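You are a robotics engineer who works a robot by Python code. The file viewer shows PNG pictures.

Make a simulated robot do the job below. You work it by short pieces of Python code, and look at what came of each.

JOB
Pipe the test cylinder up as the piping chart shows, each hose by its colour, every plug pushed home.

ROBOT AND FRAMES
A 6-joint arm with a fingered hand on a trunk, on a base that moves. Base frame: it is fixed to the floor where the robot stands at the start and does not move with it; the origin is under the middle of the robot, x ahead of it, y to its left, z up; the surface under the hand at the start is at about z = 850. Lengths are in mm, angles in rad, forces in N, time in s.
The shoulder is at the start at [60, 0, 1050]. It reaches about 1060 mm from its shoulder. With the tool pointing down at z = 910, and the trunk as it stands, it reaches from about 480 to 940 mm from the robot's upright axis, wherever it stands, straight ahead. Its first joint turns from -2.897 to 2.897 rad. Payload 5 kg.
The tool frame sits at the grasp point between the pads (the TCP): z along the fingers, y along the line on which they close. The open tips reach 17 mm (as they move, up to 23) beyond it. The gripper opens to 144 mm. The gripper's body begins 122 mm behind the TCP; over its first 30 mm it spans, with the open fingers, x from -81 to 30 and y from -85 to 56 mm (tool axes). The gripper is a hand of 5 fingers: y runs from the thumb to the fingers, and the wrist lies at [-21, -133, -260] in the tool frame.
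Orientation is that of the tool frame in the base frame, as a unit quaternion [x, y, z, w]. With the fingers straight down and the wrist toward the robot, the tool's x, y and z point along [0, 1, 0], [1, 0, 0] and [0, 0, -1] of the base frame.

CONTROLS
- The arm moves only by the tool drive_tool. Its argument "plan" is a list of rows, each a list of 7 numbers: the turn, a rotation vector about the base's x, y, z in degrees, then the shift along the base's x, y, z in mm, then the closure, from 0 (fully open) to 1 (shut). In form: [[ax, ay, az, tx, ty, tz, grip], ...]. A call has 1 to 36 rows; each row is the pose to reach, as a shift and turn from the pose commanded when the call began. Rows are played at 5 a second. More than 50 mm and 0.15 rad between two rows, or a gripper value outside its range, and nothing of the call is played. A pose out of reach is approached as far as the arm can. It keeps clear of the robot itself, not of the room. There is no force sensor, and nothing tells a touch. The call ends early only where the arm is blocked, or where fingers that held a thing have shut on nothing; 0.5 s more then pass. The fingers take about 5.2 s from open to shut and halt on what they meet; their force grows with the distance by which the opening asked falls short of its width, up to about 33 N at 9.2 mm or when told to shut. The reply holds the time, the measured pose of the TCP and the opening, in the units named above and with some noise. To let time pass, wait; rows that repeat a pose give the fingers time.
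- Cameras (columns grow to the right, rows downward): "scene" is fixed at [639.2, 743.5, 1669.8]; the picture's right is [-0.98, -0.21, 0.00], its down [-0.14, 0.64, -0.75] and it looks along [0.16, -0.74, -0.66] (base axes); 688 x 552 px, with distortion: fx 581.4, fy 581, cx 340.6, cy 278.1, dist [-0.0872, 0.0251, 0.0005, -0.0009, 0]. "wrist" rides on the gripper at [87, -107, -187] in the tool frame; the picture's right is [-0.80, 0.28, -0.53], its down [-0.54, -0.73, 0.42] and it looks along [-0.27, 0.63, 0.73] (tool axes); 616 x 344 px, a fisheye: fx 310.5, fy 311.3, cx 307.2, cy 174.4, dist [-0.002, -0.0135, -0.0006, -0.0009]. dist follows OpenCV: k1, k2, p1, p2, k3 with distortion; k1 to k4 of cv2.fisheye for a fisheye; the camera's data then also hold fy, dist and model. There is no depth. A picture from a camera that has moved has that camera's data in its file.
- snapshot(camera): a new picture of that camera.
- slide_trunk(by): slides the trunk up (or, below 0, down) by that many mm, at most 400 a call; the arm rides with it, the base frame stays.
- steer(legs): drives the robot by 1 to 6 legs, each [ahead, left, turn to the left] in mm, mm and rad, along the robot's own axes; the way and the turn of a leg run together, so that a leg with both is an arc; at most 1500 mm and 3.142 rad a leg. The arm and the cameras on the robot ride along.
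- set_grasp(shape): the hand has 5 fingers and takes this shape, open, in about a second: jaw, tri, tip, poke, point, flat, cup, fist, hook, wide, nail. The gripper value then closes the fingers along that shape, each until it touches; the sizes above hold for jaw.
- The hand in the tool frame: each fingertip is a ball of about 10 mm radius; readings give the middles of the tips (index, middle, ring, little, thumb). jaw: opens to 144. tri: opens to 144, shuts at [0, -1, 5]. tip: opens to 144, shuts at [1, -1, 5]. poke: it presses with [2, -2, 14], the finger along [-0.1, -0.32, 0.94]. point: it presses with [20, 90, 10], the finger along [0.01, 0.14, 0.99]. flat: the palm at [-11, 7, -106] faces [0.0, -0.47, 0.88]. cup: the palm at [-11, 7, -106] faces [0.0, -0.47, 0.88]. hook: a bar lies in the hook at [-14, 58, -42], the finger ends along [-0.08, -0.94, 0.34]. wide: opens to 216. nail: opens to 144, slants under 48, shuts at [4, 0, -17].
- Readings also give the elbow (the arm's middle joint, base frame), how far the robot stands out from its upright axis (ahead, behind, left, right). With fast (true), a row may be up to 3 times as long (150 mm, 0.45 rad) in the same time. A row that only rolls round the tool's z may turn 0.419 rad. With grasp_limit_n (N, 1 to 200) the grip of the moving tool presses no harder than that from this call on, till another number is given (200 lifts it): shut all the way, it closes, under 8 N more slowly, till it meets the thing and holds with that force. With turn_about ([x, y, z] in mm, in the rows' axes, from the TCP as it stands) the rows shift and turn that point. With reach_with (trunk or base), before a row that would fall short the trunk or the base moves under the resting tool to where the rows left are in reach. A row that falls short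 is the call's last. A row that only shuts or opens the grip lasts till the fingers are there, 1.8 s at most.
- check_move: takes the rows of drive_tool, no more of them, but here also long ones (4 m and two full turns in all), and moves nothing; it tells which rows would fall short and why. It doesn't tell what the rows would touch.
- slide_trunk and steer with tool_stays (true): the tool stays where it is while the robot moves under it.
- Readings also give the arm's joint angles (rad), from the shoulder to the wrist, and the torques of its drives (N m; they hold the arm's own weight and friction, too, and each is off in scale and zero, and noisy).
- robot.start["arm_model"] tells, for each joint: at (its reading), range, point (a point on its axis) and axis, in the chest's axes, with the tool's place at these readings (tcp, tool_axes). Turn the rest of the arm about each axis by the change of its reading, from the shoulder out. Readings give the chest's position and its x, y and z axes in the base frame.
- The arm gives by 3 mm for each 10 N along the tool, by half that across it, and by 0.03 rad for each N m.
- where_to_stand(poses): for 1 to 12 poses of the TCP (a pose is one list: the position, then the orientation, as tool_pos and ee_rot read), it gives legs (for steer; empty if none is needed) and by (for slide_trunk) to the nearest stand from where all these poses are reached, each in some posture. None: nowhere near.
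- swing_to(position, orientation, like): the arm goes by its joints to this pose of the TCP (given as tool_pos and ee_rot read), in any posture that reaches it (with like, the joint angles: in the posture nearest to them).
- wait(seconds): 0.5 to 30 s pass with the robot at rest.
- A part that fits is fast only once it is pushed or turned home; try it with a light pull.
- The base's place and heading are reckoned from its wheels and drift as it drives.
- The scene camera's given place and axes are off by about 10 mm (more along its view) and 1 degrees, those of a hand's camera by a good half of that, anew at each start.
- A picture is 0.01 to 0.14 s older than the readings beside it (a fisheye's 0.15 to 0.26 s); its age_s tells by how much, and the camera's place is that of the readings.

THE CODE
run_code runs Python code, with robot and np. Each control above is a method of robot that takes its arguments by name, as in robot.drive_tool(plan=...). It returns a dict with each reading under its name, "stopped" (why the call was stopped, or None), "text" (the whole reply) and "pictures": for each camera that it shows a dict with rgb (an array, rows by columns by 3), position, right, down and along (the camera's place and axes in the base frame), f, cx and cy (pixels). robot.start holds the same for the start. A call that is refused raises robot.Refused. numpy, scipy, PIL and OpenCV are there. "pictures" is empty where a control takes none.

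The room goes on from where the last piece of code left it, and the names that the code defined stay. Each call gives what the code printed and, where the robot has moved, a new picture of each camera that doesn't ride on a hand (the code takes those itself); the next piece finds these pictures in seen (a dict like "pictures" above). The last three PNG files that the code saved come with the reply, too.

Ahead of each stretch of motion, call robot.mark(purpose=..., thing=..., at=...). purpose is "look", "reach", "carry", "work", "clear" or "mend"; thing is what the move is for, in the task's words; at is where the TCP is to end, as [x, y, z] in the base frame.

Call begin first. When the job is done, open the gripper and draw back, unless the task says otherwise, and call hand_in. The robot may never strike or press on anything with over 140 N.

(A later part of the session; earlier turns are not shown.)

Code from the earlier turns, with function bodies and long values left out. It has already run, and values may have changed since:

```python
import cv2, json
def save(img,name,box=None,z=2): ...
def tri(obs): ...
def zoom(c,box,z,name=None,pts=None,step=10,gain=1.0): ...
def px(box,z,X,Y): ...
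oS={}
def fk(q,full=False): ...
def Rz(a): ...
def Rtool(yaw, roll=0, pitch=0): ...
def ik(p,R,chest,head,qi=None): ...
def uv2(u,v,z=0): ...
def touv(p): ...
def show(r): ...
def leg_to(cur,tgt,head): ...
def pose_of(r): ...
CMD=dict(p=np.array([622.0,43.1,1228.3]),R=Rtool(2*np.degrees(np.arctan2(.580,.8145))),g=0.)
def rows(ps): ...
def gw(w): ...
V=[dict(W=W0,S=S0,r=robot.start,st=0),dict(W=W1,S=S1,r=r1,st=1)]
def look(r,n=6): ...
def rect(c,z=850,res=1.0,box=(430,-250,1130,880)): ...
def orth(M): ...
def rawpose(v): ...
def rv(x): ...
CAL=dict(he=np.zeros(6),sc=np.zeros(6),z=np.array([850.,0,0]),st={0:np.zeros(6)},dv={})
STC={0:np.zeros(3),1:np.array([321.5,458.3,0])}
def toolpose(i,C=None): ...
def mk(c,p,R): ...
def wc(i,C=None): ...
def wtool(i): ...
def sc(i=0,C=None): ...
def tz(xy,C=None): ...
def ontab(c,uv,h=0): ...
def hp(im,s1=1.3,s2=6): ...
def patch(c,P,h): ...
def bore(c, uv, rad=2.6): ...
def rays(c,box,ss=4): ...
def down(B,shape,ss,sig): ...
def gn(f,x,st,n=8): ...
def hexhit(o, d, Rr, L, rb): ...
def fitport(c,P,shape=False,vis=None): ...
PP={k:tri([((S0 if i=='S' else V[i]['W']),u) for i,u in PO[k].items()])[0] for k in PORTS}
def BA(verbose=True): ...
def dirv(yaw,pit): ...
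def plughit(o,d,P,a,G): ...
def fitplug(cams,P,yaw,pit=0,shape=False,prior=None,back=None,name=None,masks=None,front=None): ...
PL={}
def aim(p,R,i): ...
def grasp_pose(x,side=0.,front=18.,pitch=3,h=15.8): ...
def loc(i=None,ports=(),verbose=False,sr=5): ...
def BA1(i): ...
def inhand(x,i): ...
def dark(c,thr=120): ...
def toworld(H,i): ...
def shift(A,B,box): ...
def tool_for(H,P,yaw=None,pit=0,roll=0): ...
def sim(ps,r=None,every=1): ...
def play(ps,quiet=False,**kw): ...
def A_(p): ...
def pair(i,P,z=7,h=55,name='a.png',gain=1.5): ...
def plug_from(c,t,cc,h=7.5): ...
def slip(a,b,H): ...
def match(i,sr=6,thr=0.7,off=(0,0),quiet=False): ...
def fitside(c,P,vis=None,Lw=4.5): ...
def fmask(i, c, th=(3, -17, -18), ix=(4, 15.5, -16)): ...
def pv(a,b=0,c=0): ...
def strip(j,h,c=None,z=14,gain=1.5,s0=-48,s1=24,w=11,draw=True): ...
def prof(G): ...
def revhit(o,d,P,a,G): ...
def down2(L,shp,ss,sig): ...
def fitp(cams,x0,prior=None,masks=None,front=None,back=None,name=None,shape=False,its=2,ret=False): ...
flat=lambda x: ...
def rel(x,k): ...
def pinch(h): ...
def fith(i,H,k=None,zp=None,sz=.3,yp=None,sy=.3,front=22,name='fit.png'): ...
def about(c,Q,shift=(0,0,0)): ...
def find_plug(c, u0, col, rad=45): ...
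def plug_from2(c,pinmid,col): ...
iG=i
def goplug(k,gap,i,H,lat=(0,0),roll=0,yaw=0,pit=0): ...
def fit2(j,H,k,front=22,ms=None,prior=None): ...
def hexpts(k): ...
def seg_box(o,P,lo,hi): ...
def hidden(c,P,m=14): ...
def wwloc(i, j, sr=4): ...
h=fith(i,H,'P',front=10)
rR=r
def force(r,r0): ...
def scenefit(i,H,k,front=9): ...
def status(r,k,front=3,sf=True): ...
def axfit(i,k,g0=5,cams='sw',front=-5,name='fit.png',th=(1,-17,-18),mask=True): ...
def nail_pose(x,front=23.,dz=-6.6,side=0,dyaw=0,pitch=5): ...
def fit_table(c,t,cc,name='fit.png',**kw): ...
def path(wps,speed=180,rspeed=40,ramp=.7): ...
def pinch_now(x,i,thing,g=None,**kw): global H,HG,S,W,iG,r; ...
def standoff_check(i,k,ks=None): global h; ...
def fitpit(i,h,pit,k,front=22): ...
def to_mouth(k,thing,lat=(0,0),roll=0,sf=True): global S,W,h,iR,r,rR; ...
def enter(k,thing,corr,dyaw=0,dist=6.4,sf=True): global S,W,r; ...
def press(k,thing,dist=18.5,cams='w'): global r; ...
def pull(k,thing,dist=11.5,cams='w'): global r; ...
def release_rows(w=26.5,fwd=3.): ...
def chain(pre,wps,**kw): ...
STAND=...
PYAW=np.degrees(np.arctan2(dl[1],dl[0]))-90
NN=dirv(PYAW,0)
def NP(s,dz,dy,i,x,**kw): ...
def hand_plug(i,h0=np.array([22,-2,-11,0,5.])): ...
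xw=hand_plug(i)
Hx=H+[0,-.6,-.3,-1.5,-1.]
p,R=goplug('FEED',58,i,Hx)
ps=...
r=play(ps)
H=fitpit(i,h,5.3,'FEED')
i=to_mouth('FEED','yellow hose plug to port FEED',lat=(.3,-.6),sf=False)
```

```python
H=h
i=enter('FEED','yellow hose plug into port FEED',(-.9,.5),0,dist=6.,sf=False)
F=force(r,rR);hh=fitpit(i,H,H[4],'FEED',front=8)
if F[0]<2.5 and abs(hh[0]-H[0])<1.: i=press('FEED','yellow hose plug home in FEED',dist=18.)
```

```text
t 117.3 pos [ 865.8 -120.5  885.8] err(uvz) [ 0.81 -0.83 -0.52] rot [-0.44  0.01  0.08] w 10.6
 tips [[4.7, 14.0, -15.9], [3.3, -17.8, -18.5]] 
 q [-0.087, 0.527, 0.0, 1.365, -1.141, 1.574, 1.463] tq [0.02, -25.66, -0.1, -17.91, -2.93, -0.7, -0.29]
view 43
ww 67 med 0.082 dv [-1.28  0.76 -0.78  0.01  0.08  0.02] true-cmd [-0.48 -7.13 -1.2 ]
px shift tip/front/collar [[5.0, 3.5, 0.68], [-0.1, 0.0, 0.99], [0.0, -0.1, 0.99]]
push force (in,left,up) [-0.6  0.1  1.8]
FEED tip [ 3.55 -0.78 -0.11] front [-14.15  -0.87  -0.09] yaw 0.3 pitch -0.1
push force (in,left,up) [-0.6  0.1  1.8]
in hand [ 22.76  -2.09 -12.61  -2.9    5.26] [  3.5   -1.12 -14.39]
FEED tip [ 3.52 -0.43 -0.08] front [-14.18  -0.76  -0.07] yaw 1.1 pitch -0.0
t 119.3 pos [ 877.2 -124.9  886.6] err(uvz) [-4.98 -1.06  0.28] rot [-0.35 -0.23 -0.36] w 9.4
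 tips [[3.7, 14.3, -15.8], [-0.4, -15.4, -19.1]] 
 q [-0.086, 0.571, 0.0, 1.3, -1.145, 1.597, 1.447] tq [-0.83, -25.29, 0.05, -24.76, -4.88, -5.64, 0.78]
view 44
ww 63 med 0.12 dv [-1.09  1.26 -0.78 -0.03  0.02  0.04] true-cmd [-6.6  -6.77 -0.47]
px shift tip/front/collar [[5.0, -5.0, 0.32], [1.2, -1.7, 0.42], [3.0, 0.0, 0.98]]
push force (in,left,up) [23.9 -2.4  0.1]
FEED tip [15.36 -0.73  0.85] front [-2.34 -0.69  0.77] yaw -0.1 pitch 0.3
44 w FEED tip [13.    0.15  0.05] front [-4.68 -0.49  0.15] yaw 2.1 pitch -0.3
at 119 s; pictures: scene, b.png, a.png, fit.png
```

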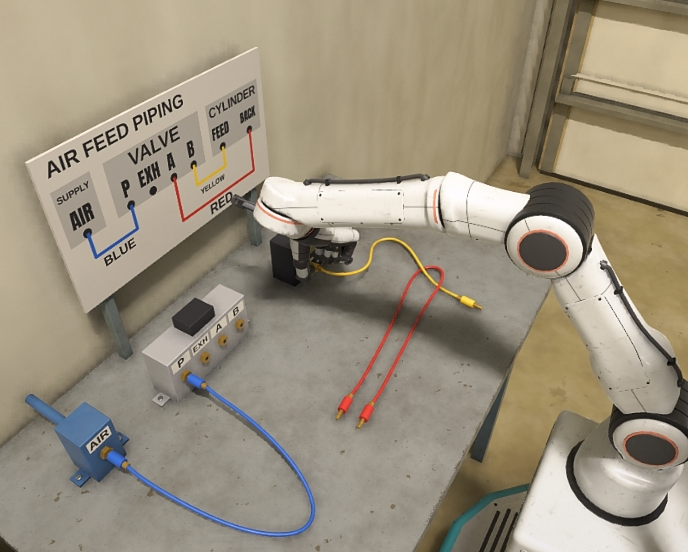

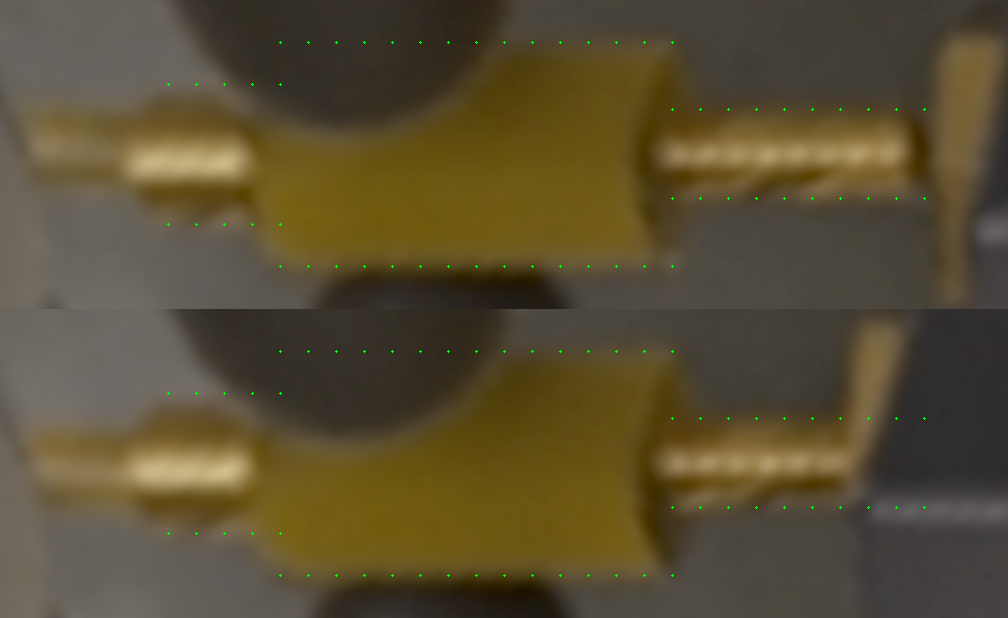

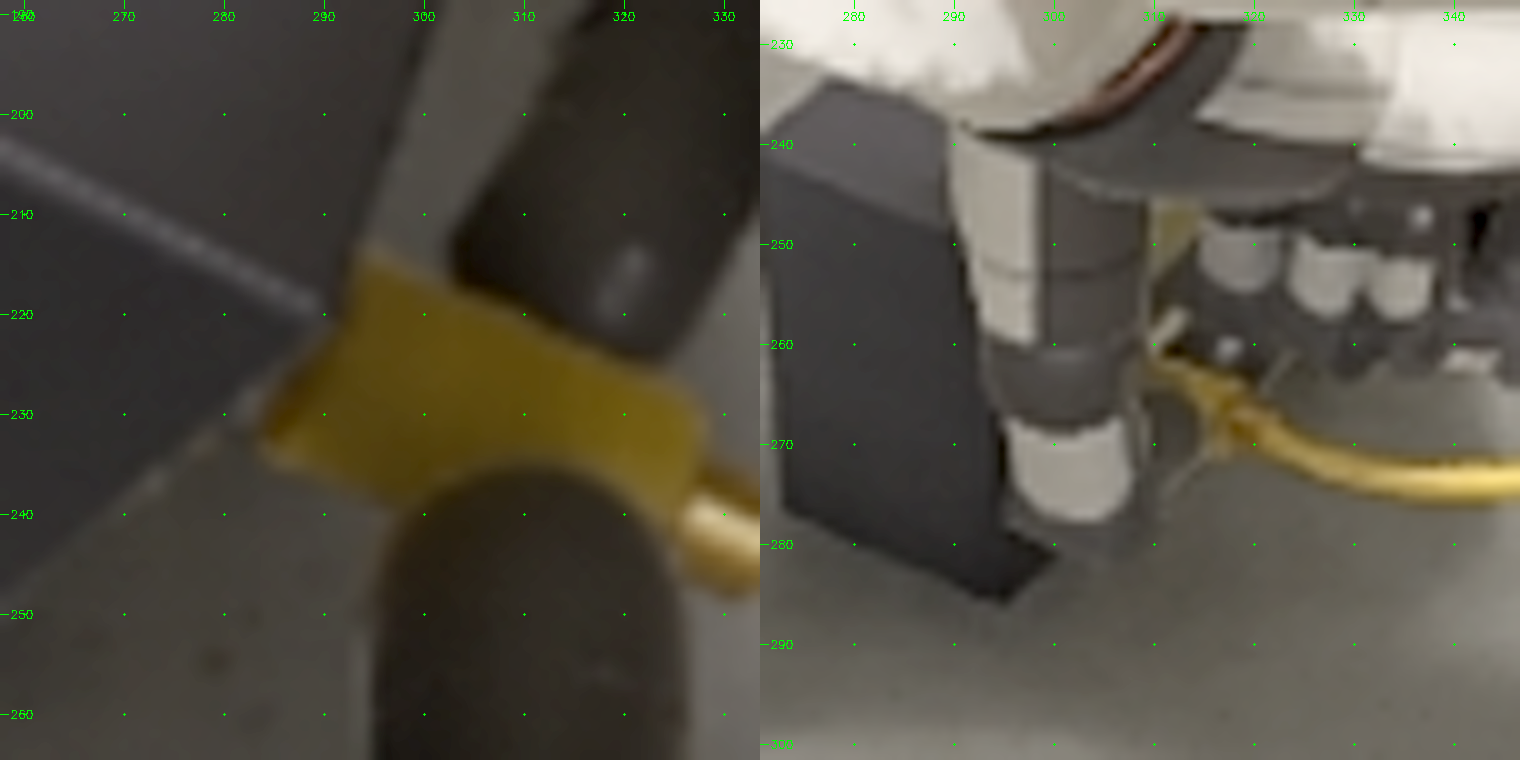

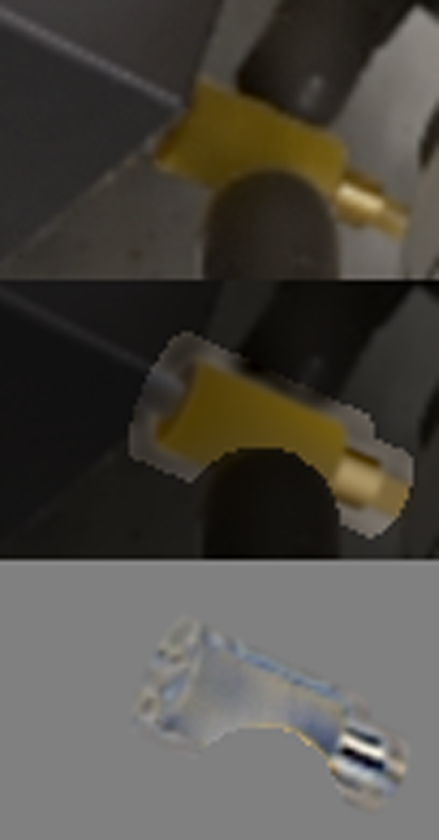

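```python
i=pull('FEED','the yellow plug in FEED')
def topview(i,name='top.png',box=(430,-200,950,760)):
    im=rect(sc(i),z=853,box=box)[0][::-1,::-1].copy()
    for u in range(500,box[2],100): cv2.line(im,(0,box[2]-u),(12,box[2]-u),(0,255,0));cv2.putText(im,str(u),(14,box[2]-u+4),0,.4,(0,255,0))
    for v in range(-100,box[3],100):
        cv2.putText(im,str(v),(box[3]-v-10,im.shape[0]-5),0,.4,(0,255,0))
        for u in range(500,box[2],100): cv2.circle(im,(box[3]-v,box[2]-u),1,(0,255,0))
    save(im,name,z=1.5)
topview(i);zoom(sc(i),(385,235,495,325),9,'b.png');
```

```text
t 120.4 pos [ 872.9 -123.5  885.9] err(uvz) [ 2.   -1.27 -0.42] rot [-0.54  0.15  0.21] w 9.3
 tips [[3.7, 14.3, -15.8], [3.2, -16.1, -18.4]] 
 q [-0.086, 0.552, 0.0, 1.326, -1.145, 1.587, 1.449] tq [2.48, -26.01, -0.26, -15.38, -2.89, 1.22, -0.54]
view 45
ww 70 med 0.11399999999999999 dv [ 1.22  0.31  0.15 -0.05 -0.1  -0.06] true-cmd [ 3.23 -6.95 -0.1 ]
px shift tip/front/collar [[5.0, -5.0, 0.33], [-0.3, -1.3, 0.41], [1.8, 0.5, 0.97]]
push force (in,left,up) [-9.9 -2.2  2.8]
FEED tip [13.72 -0.57  1.1 ] front [-3.98 -0.67  1.07] yaw 0.3 pitch 0.1
45 w FEED tip [12.57  0.09  0.06] front [-5.12 -0.36  0.1 ] yaw 1.5 pitch -0.1
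at 120 s; pictures: scene, a.png, top.png, b.png
```

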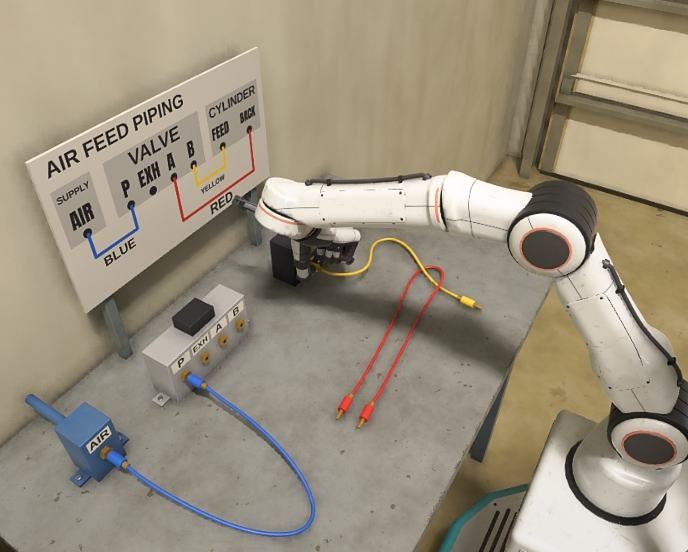

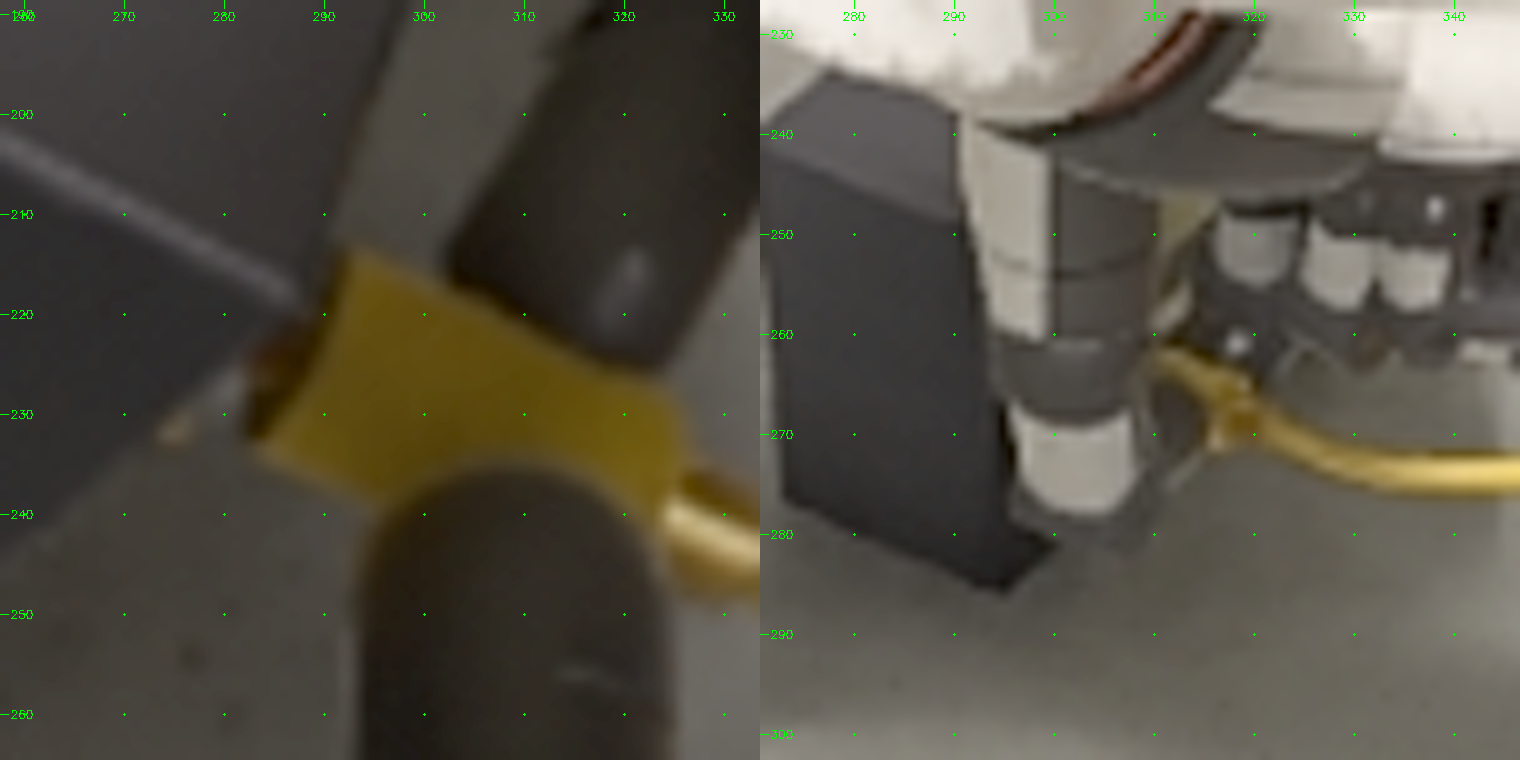

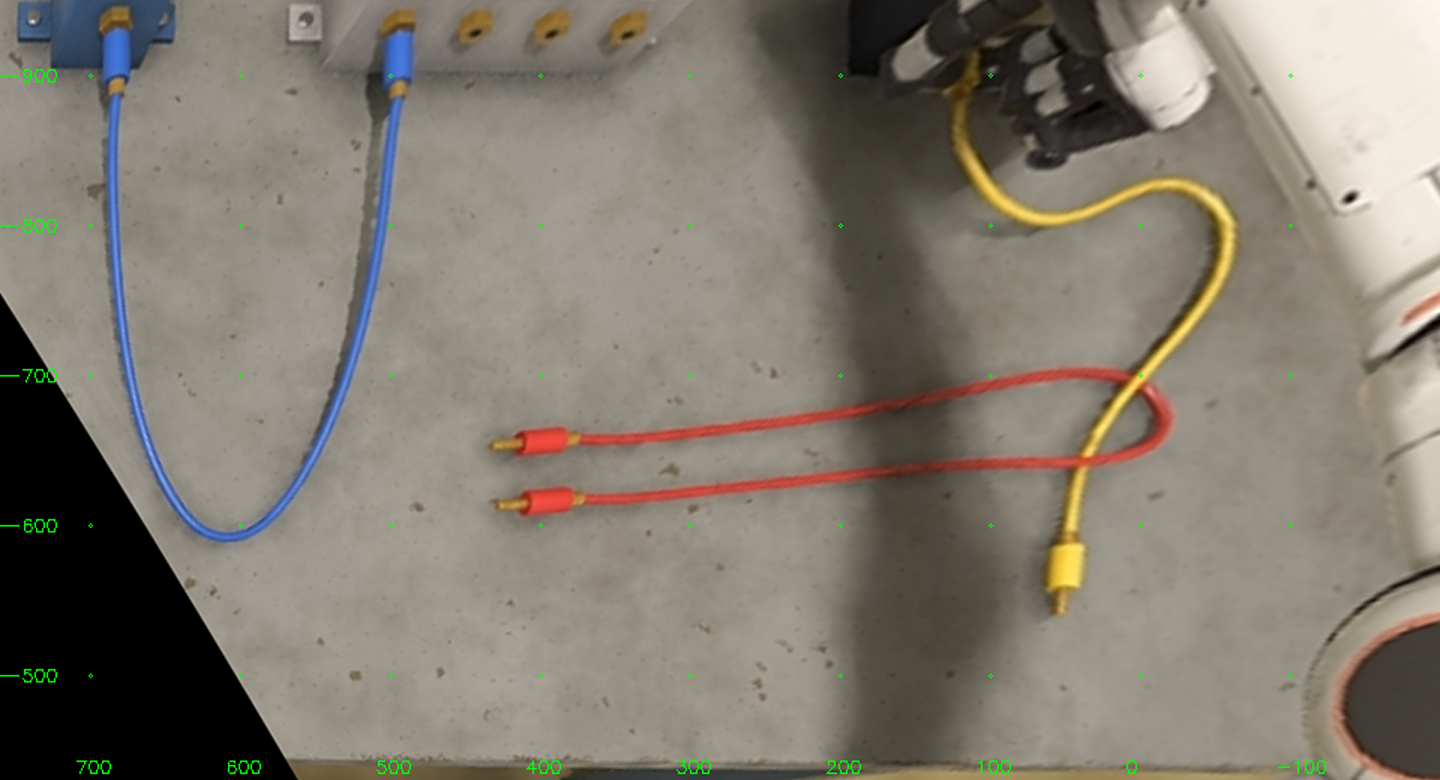

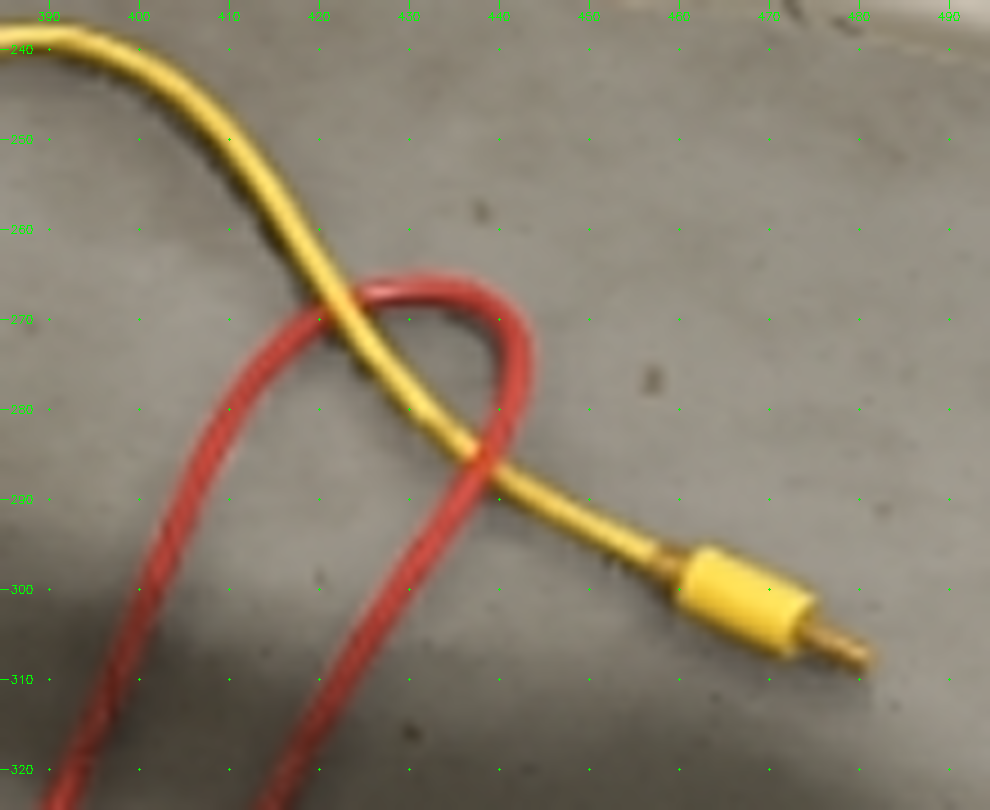

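```python
for k in ['R1','R2']: PL[k]=fit_table(sc(i),oS[k+'t'],oS[k+'c'],name=None)
def cmd_of(p,R,off=(0,0,0)):
    s=CAL['st'][STAND];Q=rv(s[3:]);c=STC[STAND];return Q.T@(np.array(p)-c-s[:3])+c-off,Q.T@R
for j in range(38,44): print(j,touv(cmd_of(*toolpose(j))[0]-V[j]['r']['cmd']['p']))
OFF2=uv2(-.6,-.3,-.6)
def NP(s,dz,dy,x,back=0,**kw):
    p,R=nail_pose(x,side=s,dyaw=dy,**kw);return cmd_of(p+[0,0,dz]-back*dirv(x[3],0),R,OFF2)
x=PL['R2'];g=gw(23)
wp=[(CMD['p']+pv(-3,0,24),CMD['R'],gw(26.5),55),(uv2(770,270,965),Rtool(15,0,5),gw(26.5)),(uv2(650,375,935),Rtool(62,0,5),g),NP(-1,35,0,x)+(g,110),NP(-5,12.3,0,x)+(g,50),NP(-18,10.5,5,x,1)+(g,35),NP(-26,6,9,x,2.5)+(g,30),NP(-31,2.3,11,x,3.5)+(g,20)]
ps=chain(release_rows(),wp,speed=170,rspeed=42,ramp=.5);print(len(ps));sim(ps,every=3);print(robot.check_move(plan=rows(ps))['text'])
```

```text
plug [752.62 178.34 857.66  75.27  -0.  ] [652.1  415.94 857.66]
plug [713.97 188.13 857.62  75.56   0.  ] [612.38 412.46 857.62]
38 [ 0.   -0.41  0.14]
39 [-1.03 -0.57 -0.81]
40 [-0.71 -0.26 -0.82]
41 [-0.83  0.01 -1.29]
42 [-0.44  0.24 -0.93]
43 [-0.53 -0.62 -1.26]
28
0 [866. 172. 886.] [-0.08  0.55  0.    1.32 -1.14  1.59  1.44] 0.0 0.01
3 [865. 172. 896.] [-0.08  0.54  0.    1.32 -1.14  1.61  1.42] 0.0 0.02
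6 [837. 194. 935.] [-0.11  0.35  0.    1.5  -1.1   1.46  1.32] 0.0 0.11
9 [767. 273. 965.] [-0.23  0.04  0.    1.82 -1.    1.22  1.15] 0.0 0.1
12 [700. 335. 955.] [-0.31 -0.19  0.    2.08 -0.83  0.96  0.92] 0.0 0.09
15 [645. 378. 931.] [-0.32 -0.34  0.    2.27 -0.54  0.72  0.53] 0.0 0.14
18 [614. 397. 878.] [-0.32 -0.38  0.    2.44 -0.32  0.47  0.31] 0.0 0.12
21 [607. 396. 855.] [-0.31 -0.36  0.    2.5  -0.27  0.39  0.28] 0.0 0.09
24 [589. 392. 849.] [-0.25 -0.4   0.    2.54  0.1   0.39 -0.23] 0.0 0.17
27 [585. 391. 846.] [-0.23 -0.4   0.    2.55  0.2   0.39 -0.36] 0.0 0.01
every row is in reach
fingertips at the last pose, as now bent (base frame): [[694.0, 178.0, 862.0], [674.0, 158.0, 927.0], [669.0, 133.0, 934.0], [666.0, 116.0, 940.0], [664.0, 179.0, 864.0]]
at 120 s; pictures: scene
```

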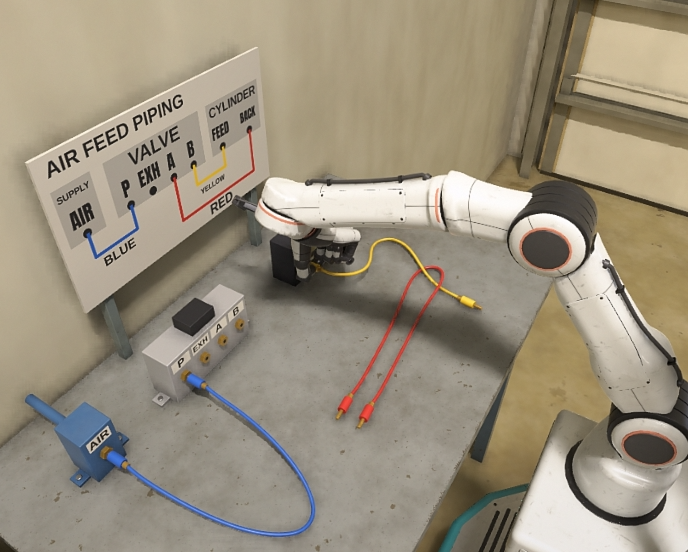

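```python
kw=dict(pitch=2)
wp=wp[:3]+[NP(-1,35,0,x,**kw)+(g,110),NP(-5,12.3,0,x,**kw)+(g,45),NP(-18,10.5,5,x,1,**kw)+(g,35),NP(-26,6,9,x,2.5,**kw)+(g,30),NP(-31,2.3,11,x,3.5,**kw)+(g,20)]
ps=chain(release_rows(),wp,speed=170,rspeed=42,ramp=.5)
robot.mark(purpose='clear',thing='yellow hose plug in FEED',at=ps[5][0].tolist())
robot.mark(purpose='reach',thing='red hose plug',at=ps[-1][0].tolist())
r=play(ps,grasp_limit_n=12);S,W=look(r);i=loc();pair(i,toolpose(i)[0]+[0,0,14]);xw=hand_plug(i)
axfit(i,'FEED',4,'s',front=4,name=None,mask=False)
```

```text
t 127.8 pos [679.9 175.8 844.6] err(uvz) [-0.64 -0.74 -1.28] rot [-0.09 -0.15 -0.18] w 22.9
 tips [[3.1, 22.4, -14.4], [2.9, -22.5, -16.3]] 
 q [-0.271, -0.405, 0.0, 2.548, -0.003, 0.375, -0.162] tq [-0.2, -7.91, -0.76, -19.06, 0.33, -2.67, -0.17]
view 46
46 60 [-0.97 -0.89] [0.87 0.55]
46 77 [0.01 0.02] [0.18 0.21]
dv [-0.53  0.63  1.63  0.04 -0.05  0.17] true [678.02 170.7  846.32] [584.17 384.18 846.32] ypr [86.59 -1.95 -1.63]
plug [684.35 193.14 857.59  87.33  -0.  ] in hand [ 23.15   5.27 -10.35  -0.8    1.93]
46 s FEED tip [13.02  0.12  0.06] front [-4.67 -0.33  0.15] yaw 1.5 pitch -0.3
at 128 s; pictures: scene, a.png, fit.png
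```

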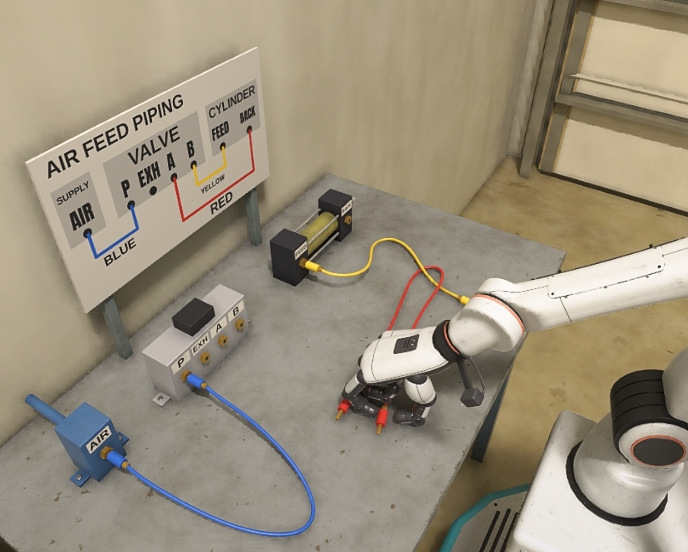

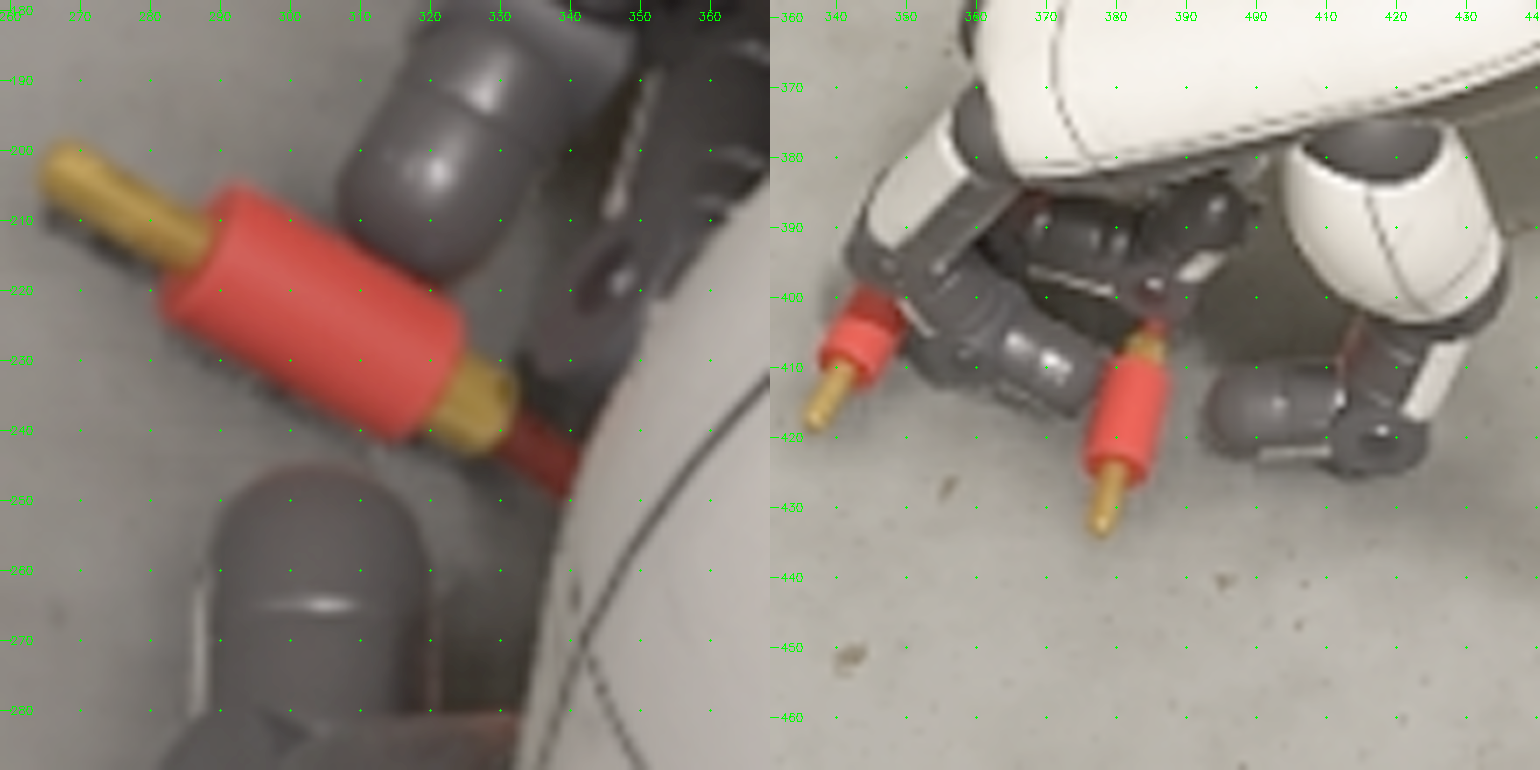

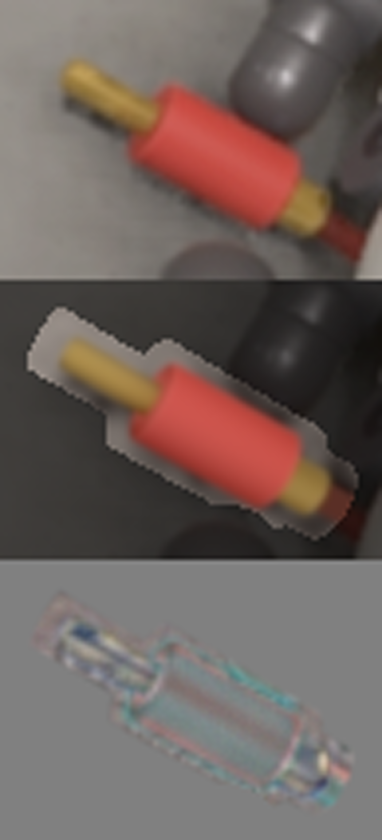

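```python
p=CMD['p']+[0,0,-2.0];R=CMD['R']
r=play([(p,R,CMD['g']),(p,R,1.)],grasp_limit_n=12);S,W=look(r);i=loc();iG=i
x=hand_plug(i);H=inhand(x,i);HG=H.copy();print(pinch(H));pair(i,x[:3]-12*dirv(x[3],0))
def goplug2(k,gap,H,lat=(0,0),roll=0): return cmd_of(*tool_for(H,PP[k]-NN*gap+pv(0,*lat),PYAW,0,roll),OFF2)
Hx=H+[0,0,-.1,0,-.3]
p,R=goplug2('BACK',58,Hx)
ps=path([(CMD['p']+uv2(6,2,20),CMD['R'],1.,40),(uv2(660,350,945),Rtool(50,0,3),1.),(uv2(735,230,985),Rtool(0,0,3),1.),(uv2(775,50,955),Rtool(-25,0,3),1.),(p-NN*12+uv2(0,-6,10),R,1.),(p,R,1.,40)],speed=140,rspeed=40);print(len(ps));sim(ps,every=3)
```

```text
t 129.5 pos [679.6 175.1 842.5] err(uvz) [-0.69 -1.5  -1.38] rot [ 0.07  0.01 -0.02] w 10.8
 tips [[5.0, 13.7, -17.2], [3.3, -18.2, -19.0]] 
 q [-0.269, -0.4, 0.0, 2.552, 0.003, 0.367, -0.166] tq [-0.53, -7.74, -0.04, -18.73, 0.28, -2.46, -0.23]
view 47
47 73 [-1.21 -0.44] [0.63 0.36]
47 77 [-0.   -0.01] [0.24 0.25]
dv [ 0.61  0.26  0.76 -0.01 -0.06  0.1 ] true [678.67 169.75 843.41] [585.1  383.5  843.41] ypr [86.6  -1.95 -1.61]
plug [677.42 194.43 857.59  88.75  -0.  ] in hand [ 25.03  -2.34 -13.41  -2.2    1.89]
[  3.5   -1.52 -14.12]
29
0 [585. 390. 844.] [-0.27 -0.4   0.    2.55 -0.    0.37 -0.16] 0.0 0.01
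3 [591. 392. 864.] [-0.27 -0.41  0.    2.5  -0.03  0.43 -0.16] 0.0 0.03
6 [633. 372. 919.] [-0.35 -0.35  0.    2.32 -0.63  0.71  0.61] 0.0 0.15
9 [677. 330. 958.] [-0.33 -0.23  0.    2.11 -0.88  1.03  0.93] 0.0 0.1
12 [716. 273. 980.] [-0.27 -0.07  0.    1.9  -1.03  1.32  1.12] 0.0 0.1
15 [743. 203. 984.] [-0.15  0.08  0.    1.73 -1.11  1.52  1.22] 0.0 0.05
18 [760. 119. 973.] [ 0.01  0.18  0.    1.63 -1.12  1.54  1.24] 0.0 0.05
21 [778.  41. 951.] [ 0.14  0.32  0.    1.5  -1.13  1.56  1.27] 0.0 0.05
24 [796. -13. 895.] [ 0.23  0.43  0.    1.48 -1.08  1.39  1.27] 0.0 0.04
27 [807.  -7. 887.] [ 0.21  0.47  0.    1.45 -1.09  1.39  1.28] 0.0 0.01
28 [808.  -7. 887.] [ 0.21  0.47  0.    1.45 -1.09  1.39  1.28] 0.0 0.0
at 129 s; pictures: scene, fit.png, a.png
```

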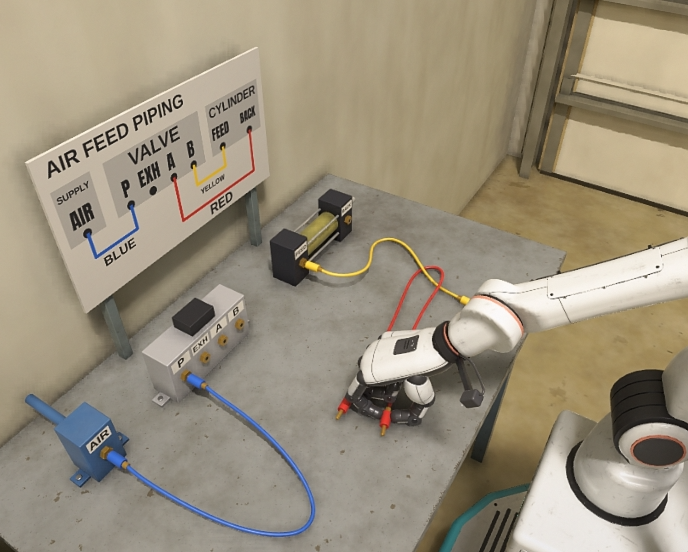

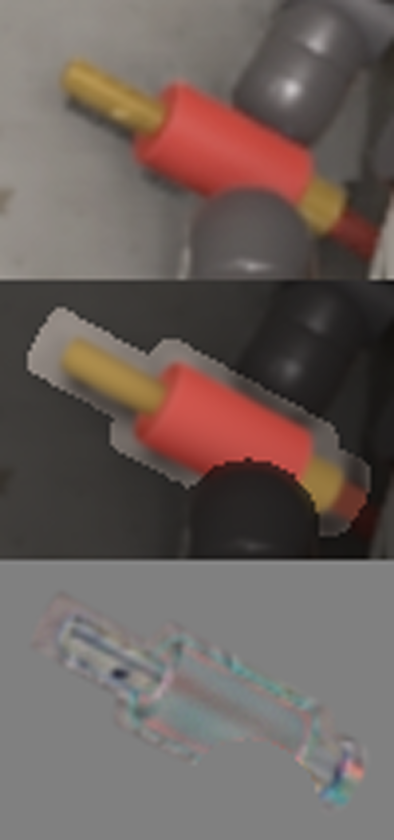

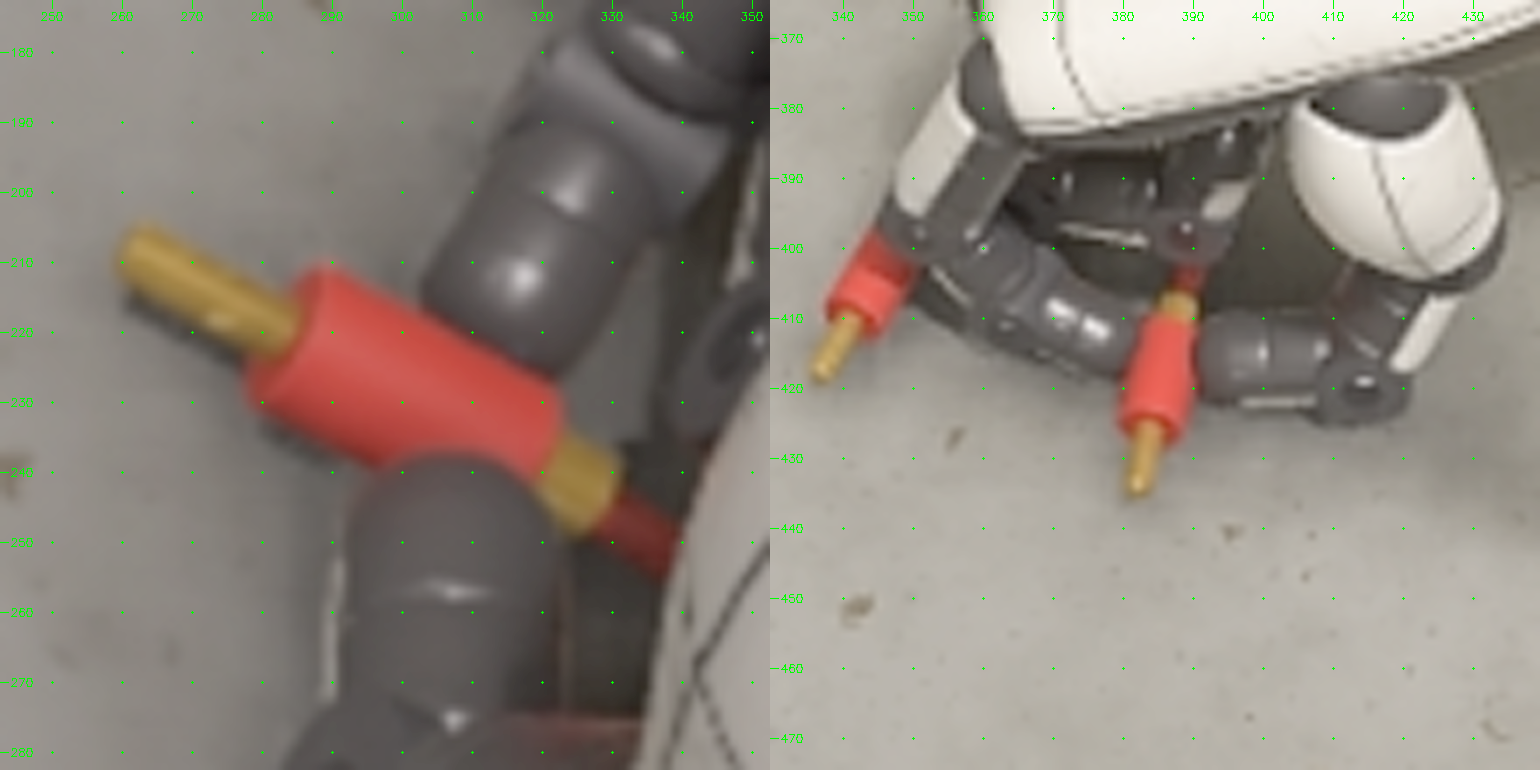

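```python
robot.mark(purpose='carry',thing='red hose plug to port BACK',at=p.tolist())
r=play(ps);S,W=look(r);i=loc();slip(iG,i,H)
if not r['stopped']: standoff_check(i,'BACK')
```

```text
t 136.2 pos [ 760.3 -272.7  887.1] err(uvz) [ 0.1  -0.26  0.39] rot [-0.08  0.09 -0.24] w 10.6
 tips [[4.3, 14.0, -16.1], [5.2, -18.5, -19.2]] 
 q [0.213, 0.466, 0.0, 1.45, -1.091, 1.396, 1.281] tq [-0.27, -24.62, -0.02, -18.67, -2.71, -1.09, -0.15]
view 48
48 14 [ 0.45 -0.91] [0.4  0.43]
48 16 [-0.14 -0.13] [0.46 0.4 ]
dv [-0.63  0.45  0.09  0.16  0.03  0.01] true [ 757.06 -278.21  887.13] [806.44 -13.76 887.13] ypr [-22.17  -1.41   0.12]
px shift tip/front/collar [[1.3, -1.0, 0.98], [1.4, -0.7, 0.84], [-2.4, -1.5, 0.82]]
48 in hand [ 25.22  -1.47 -13.33   1.45   1.28] pinch [  3.5   -2.02 -13.82]
BACK tip [-40.18  -2.03   0.78] front [-57.84  -0.84   0.74] yaw -3.9 pitch 0.1
hex BACK [206.8  177.44] offset [ 0.82 -0.18  0.1 ] 1.2
at 137 s; pictures: scene, b.png, c.png, a.png
```

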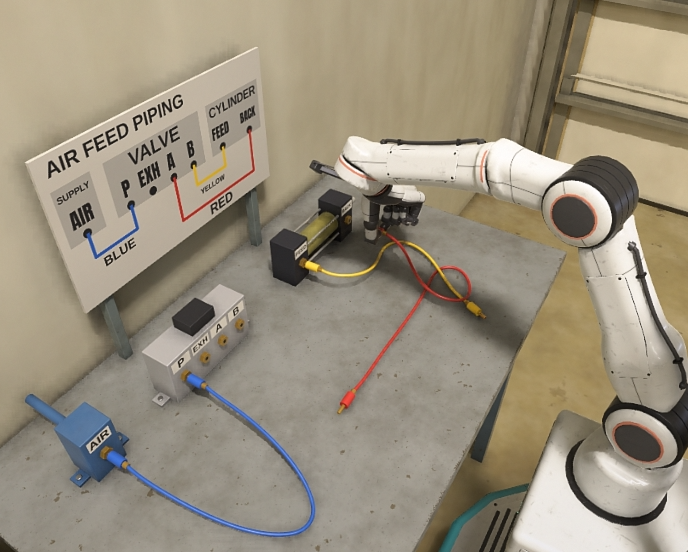

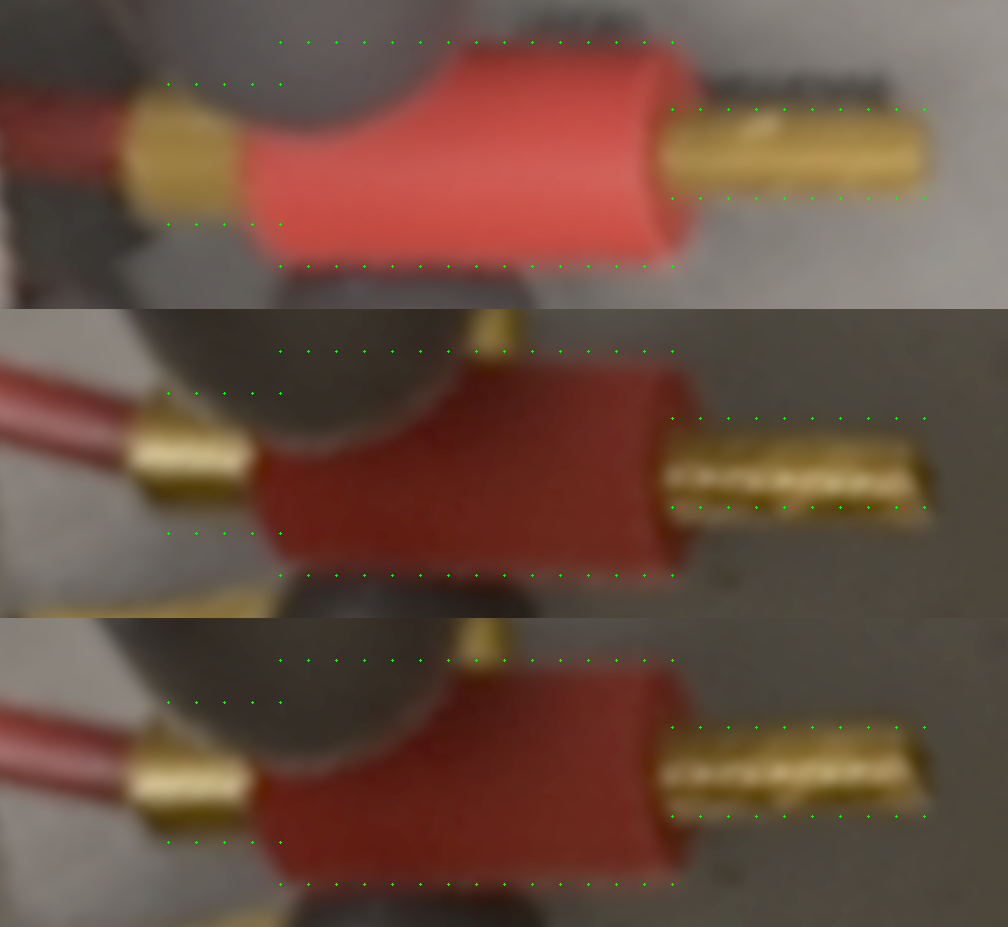

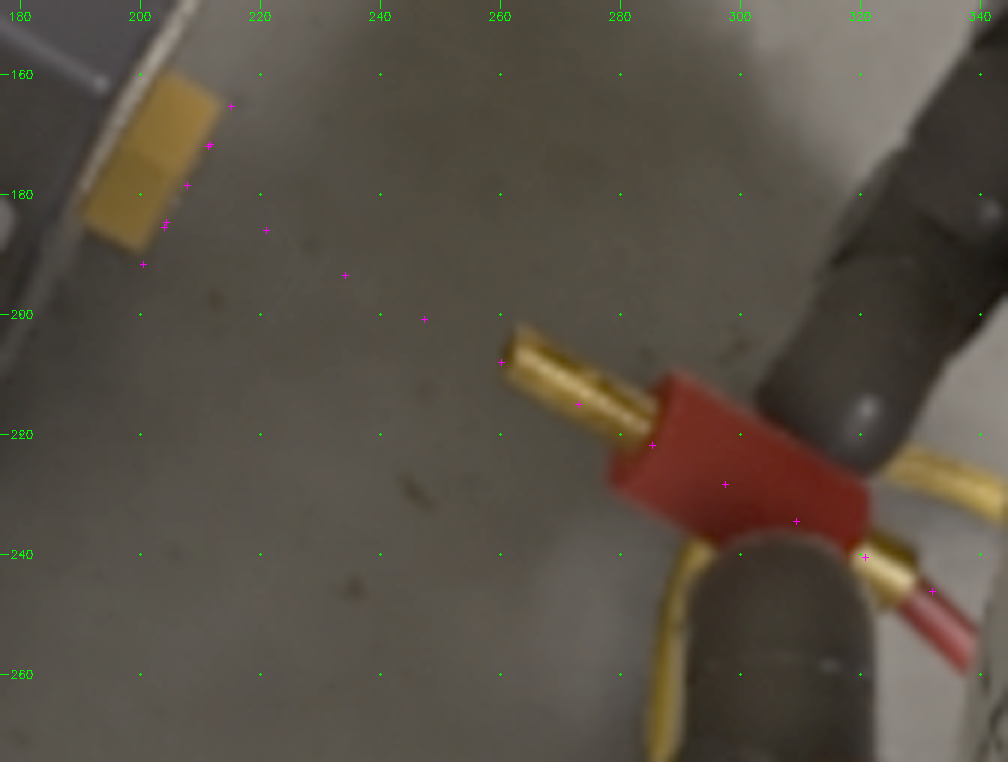

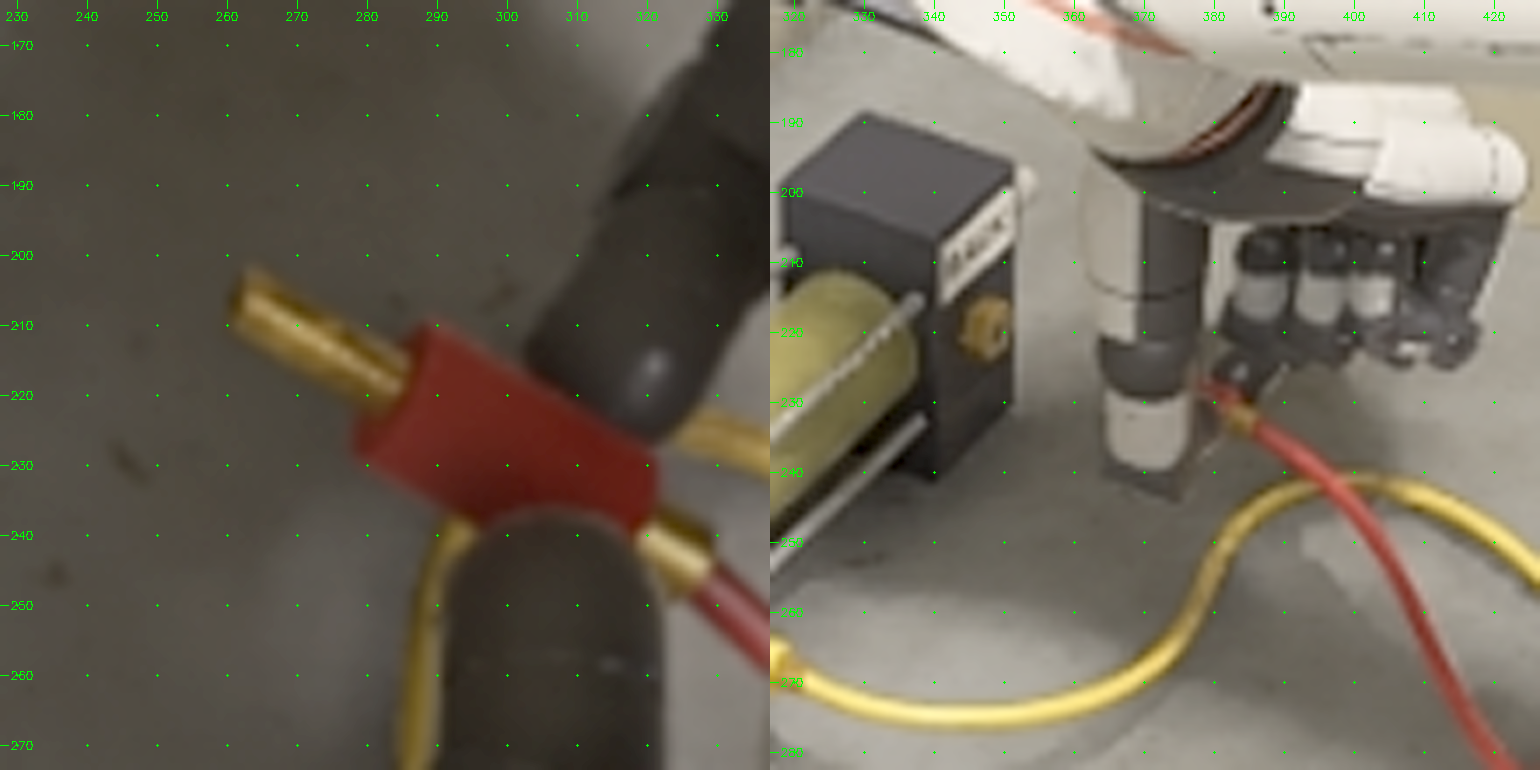

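```python
PP['BACK']=PP['BACK']+pv(.8,-.3,-.1)
H=fitpit(i,h,1.5,'BACK');iS=i
i=to_mouth('BACK','red hose plug to port BACK',lat=(0,0),sf=False)
```

```text
in hand [ 25.33  -1.63 -13.47   1.67   1.49] [  3.5   -2.27 -14.04]
BACK tip [-40.87  -1.64   0.95] front [-58.53  -0.38   0.98] yaw -4.1 pitch -0.1
t 139.1 pos [ 794.4 -287.2  884.6] err(uvz) [-0.56 -0.94 -1.1 ] rot [ 0.17  0.22 -0.13] w 10.6
 tips [[4.3, 14.0, -16.1], [5.2, -18.5, -19.2]] 
 q [0.208, 0.55, 0.0, 1.326, -1.079, 1.384, 1.203] tq [-0.09, -25.51, 0.36, -18.62, -2.68, -1.21, -0.28]
view 49
49 4 [0.22 0.18] [0.62 0.39]
49 5 [-0.   -0.08] [0.5  0.49]
dv [ 0.69  0.57  0.25 -0.14  0.02 -0.18] true [ 792.5  -292.56  885.12] [844.63 -15.66 885.12] ypr [-18.11  -1.4   -0.21]
ww 11 med 0.11000000000000001 dv [0.12 0.51 0.68 0.01 0.01 0.02] true-cmd [-1.05 -6.88 -0.15]
px shift tip/front/collar [[1.4, 0.8, 0.94], [0.3, 0.7, 0.99], [-0.1, -0.1, 0.98]]
BACK tip [-3.24 -0.21 -0.67] front [-20.94  -0.26  -0.63] yaw 0.2 pitch -0.1
in hand [ 25.31  -1.41 -13.45   2.25   1.49] [  3.5   -2.26 -14.02]
BACK tip [-3.25 -0.62 -0.69] front [-20.95  -0.49  -0.65] yaw -0.4 pitch -0.1
at 139 s; pictures: scene, a.png, b.png
```

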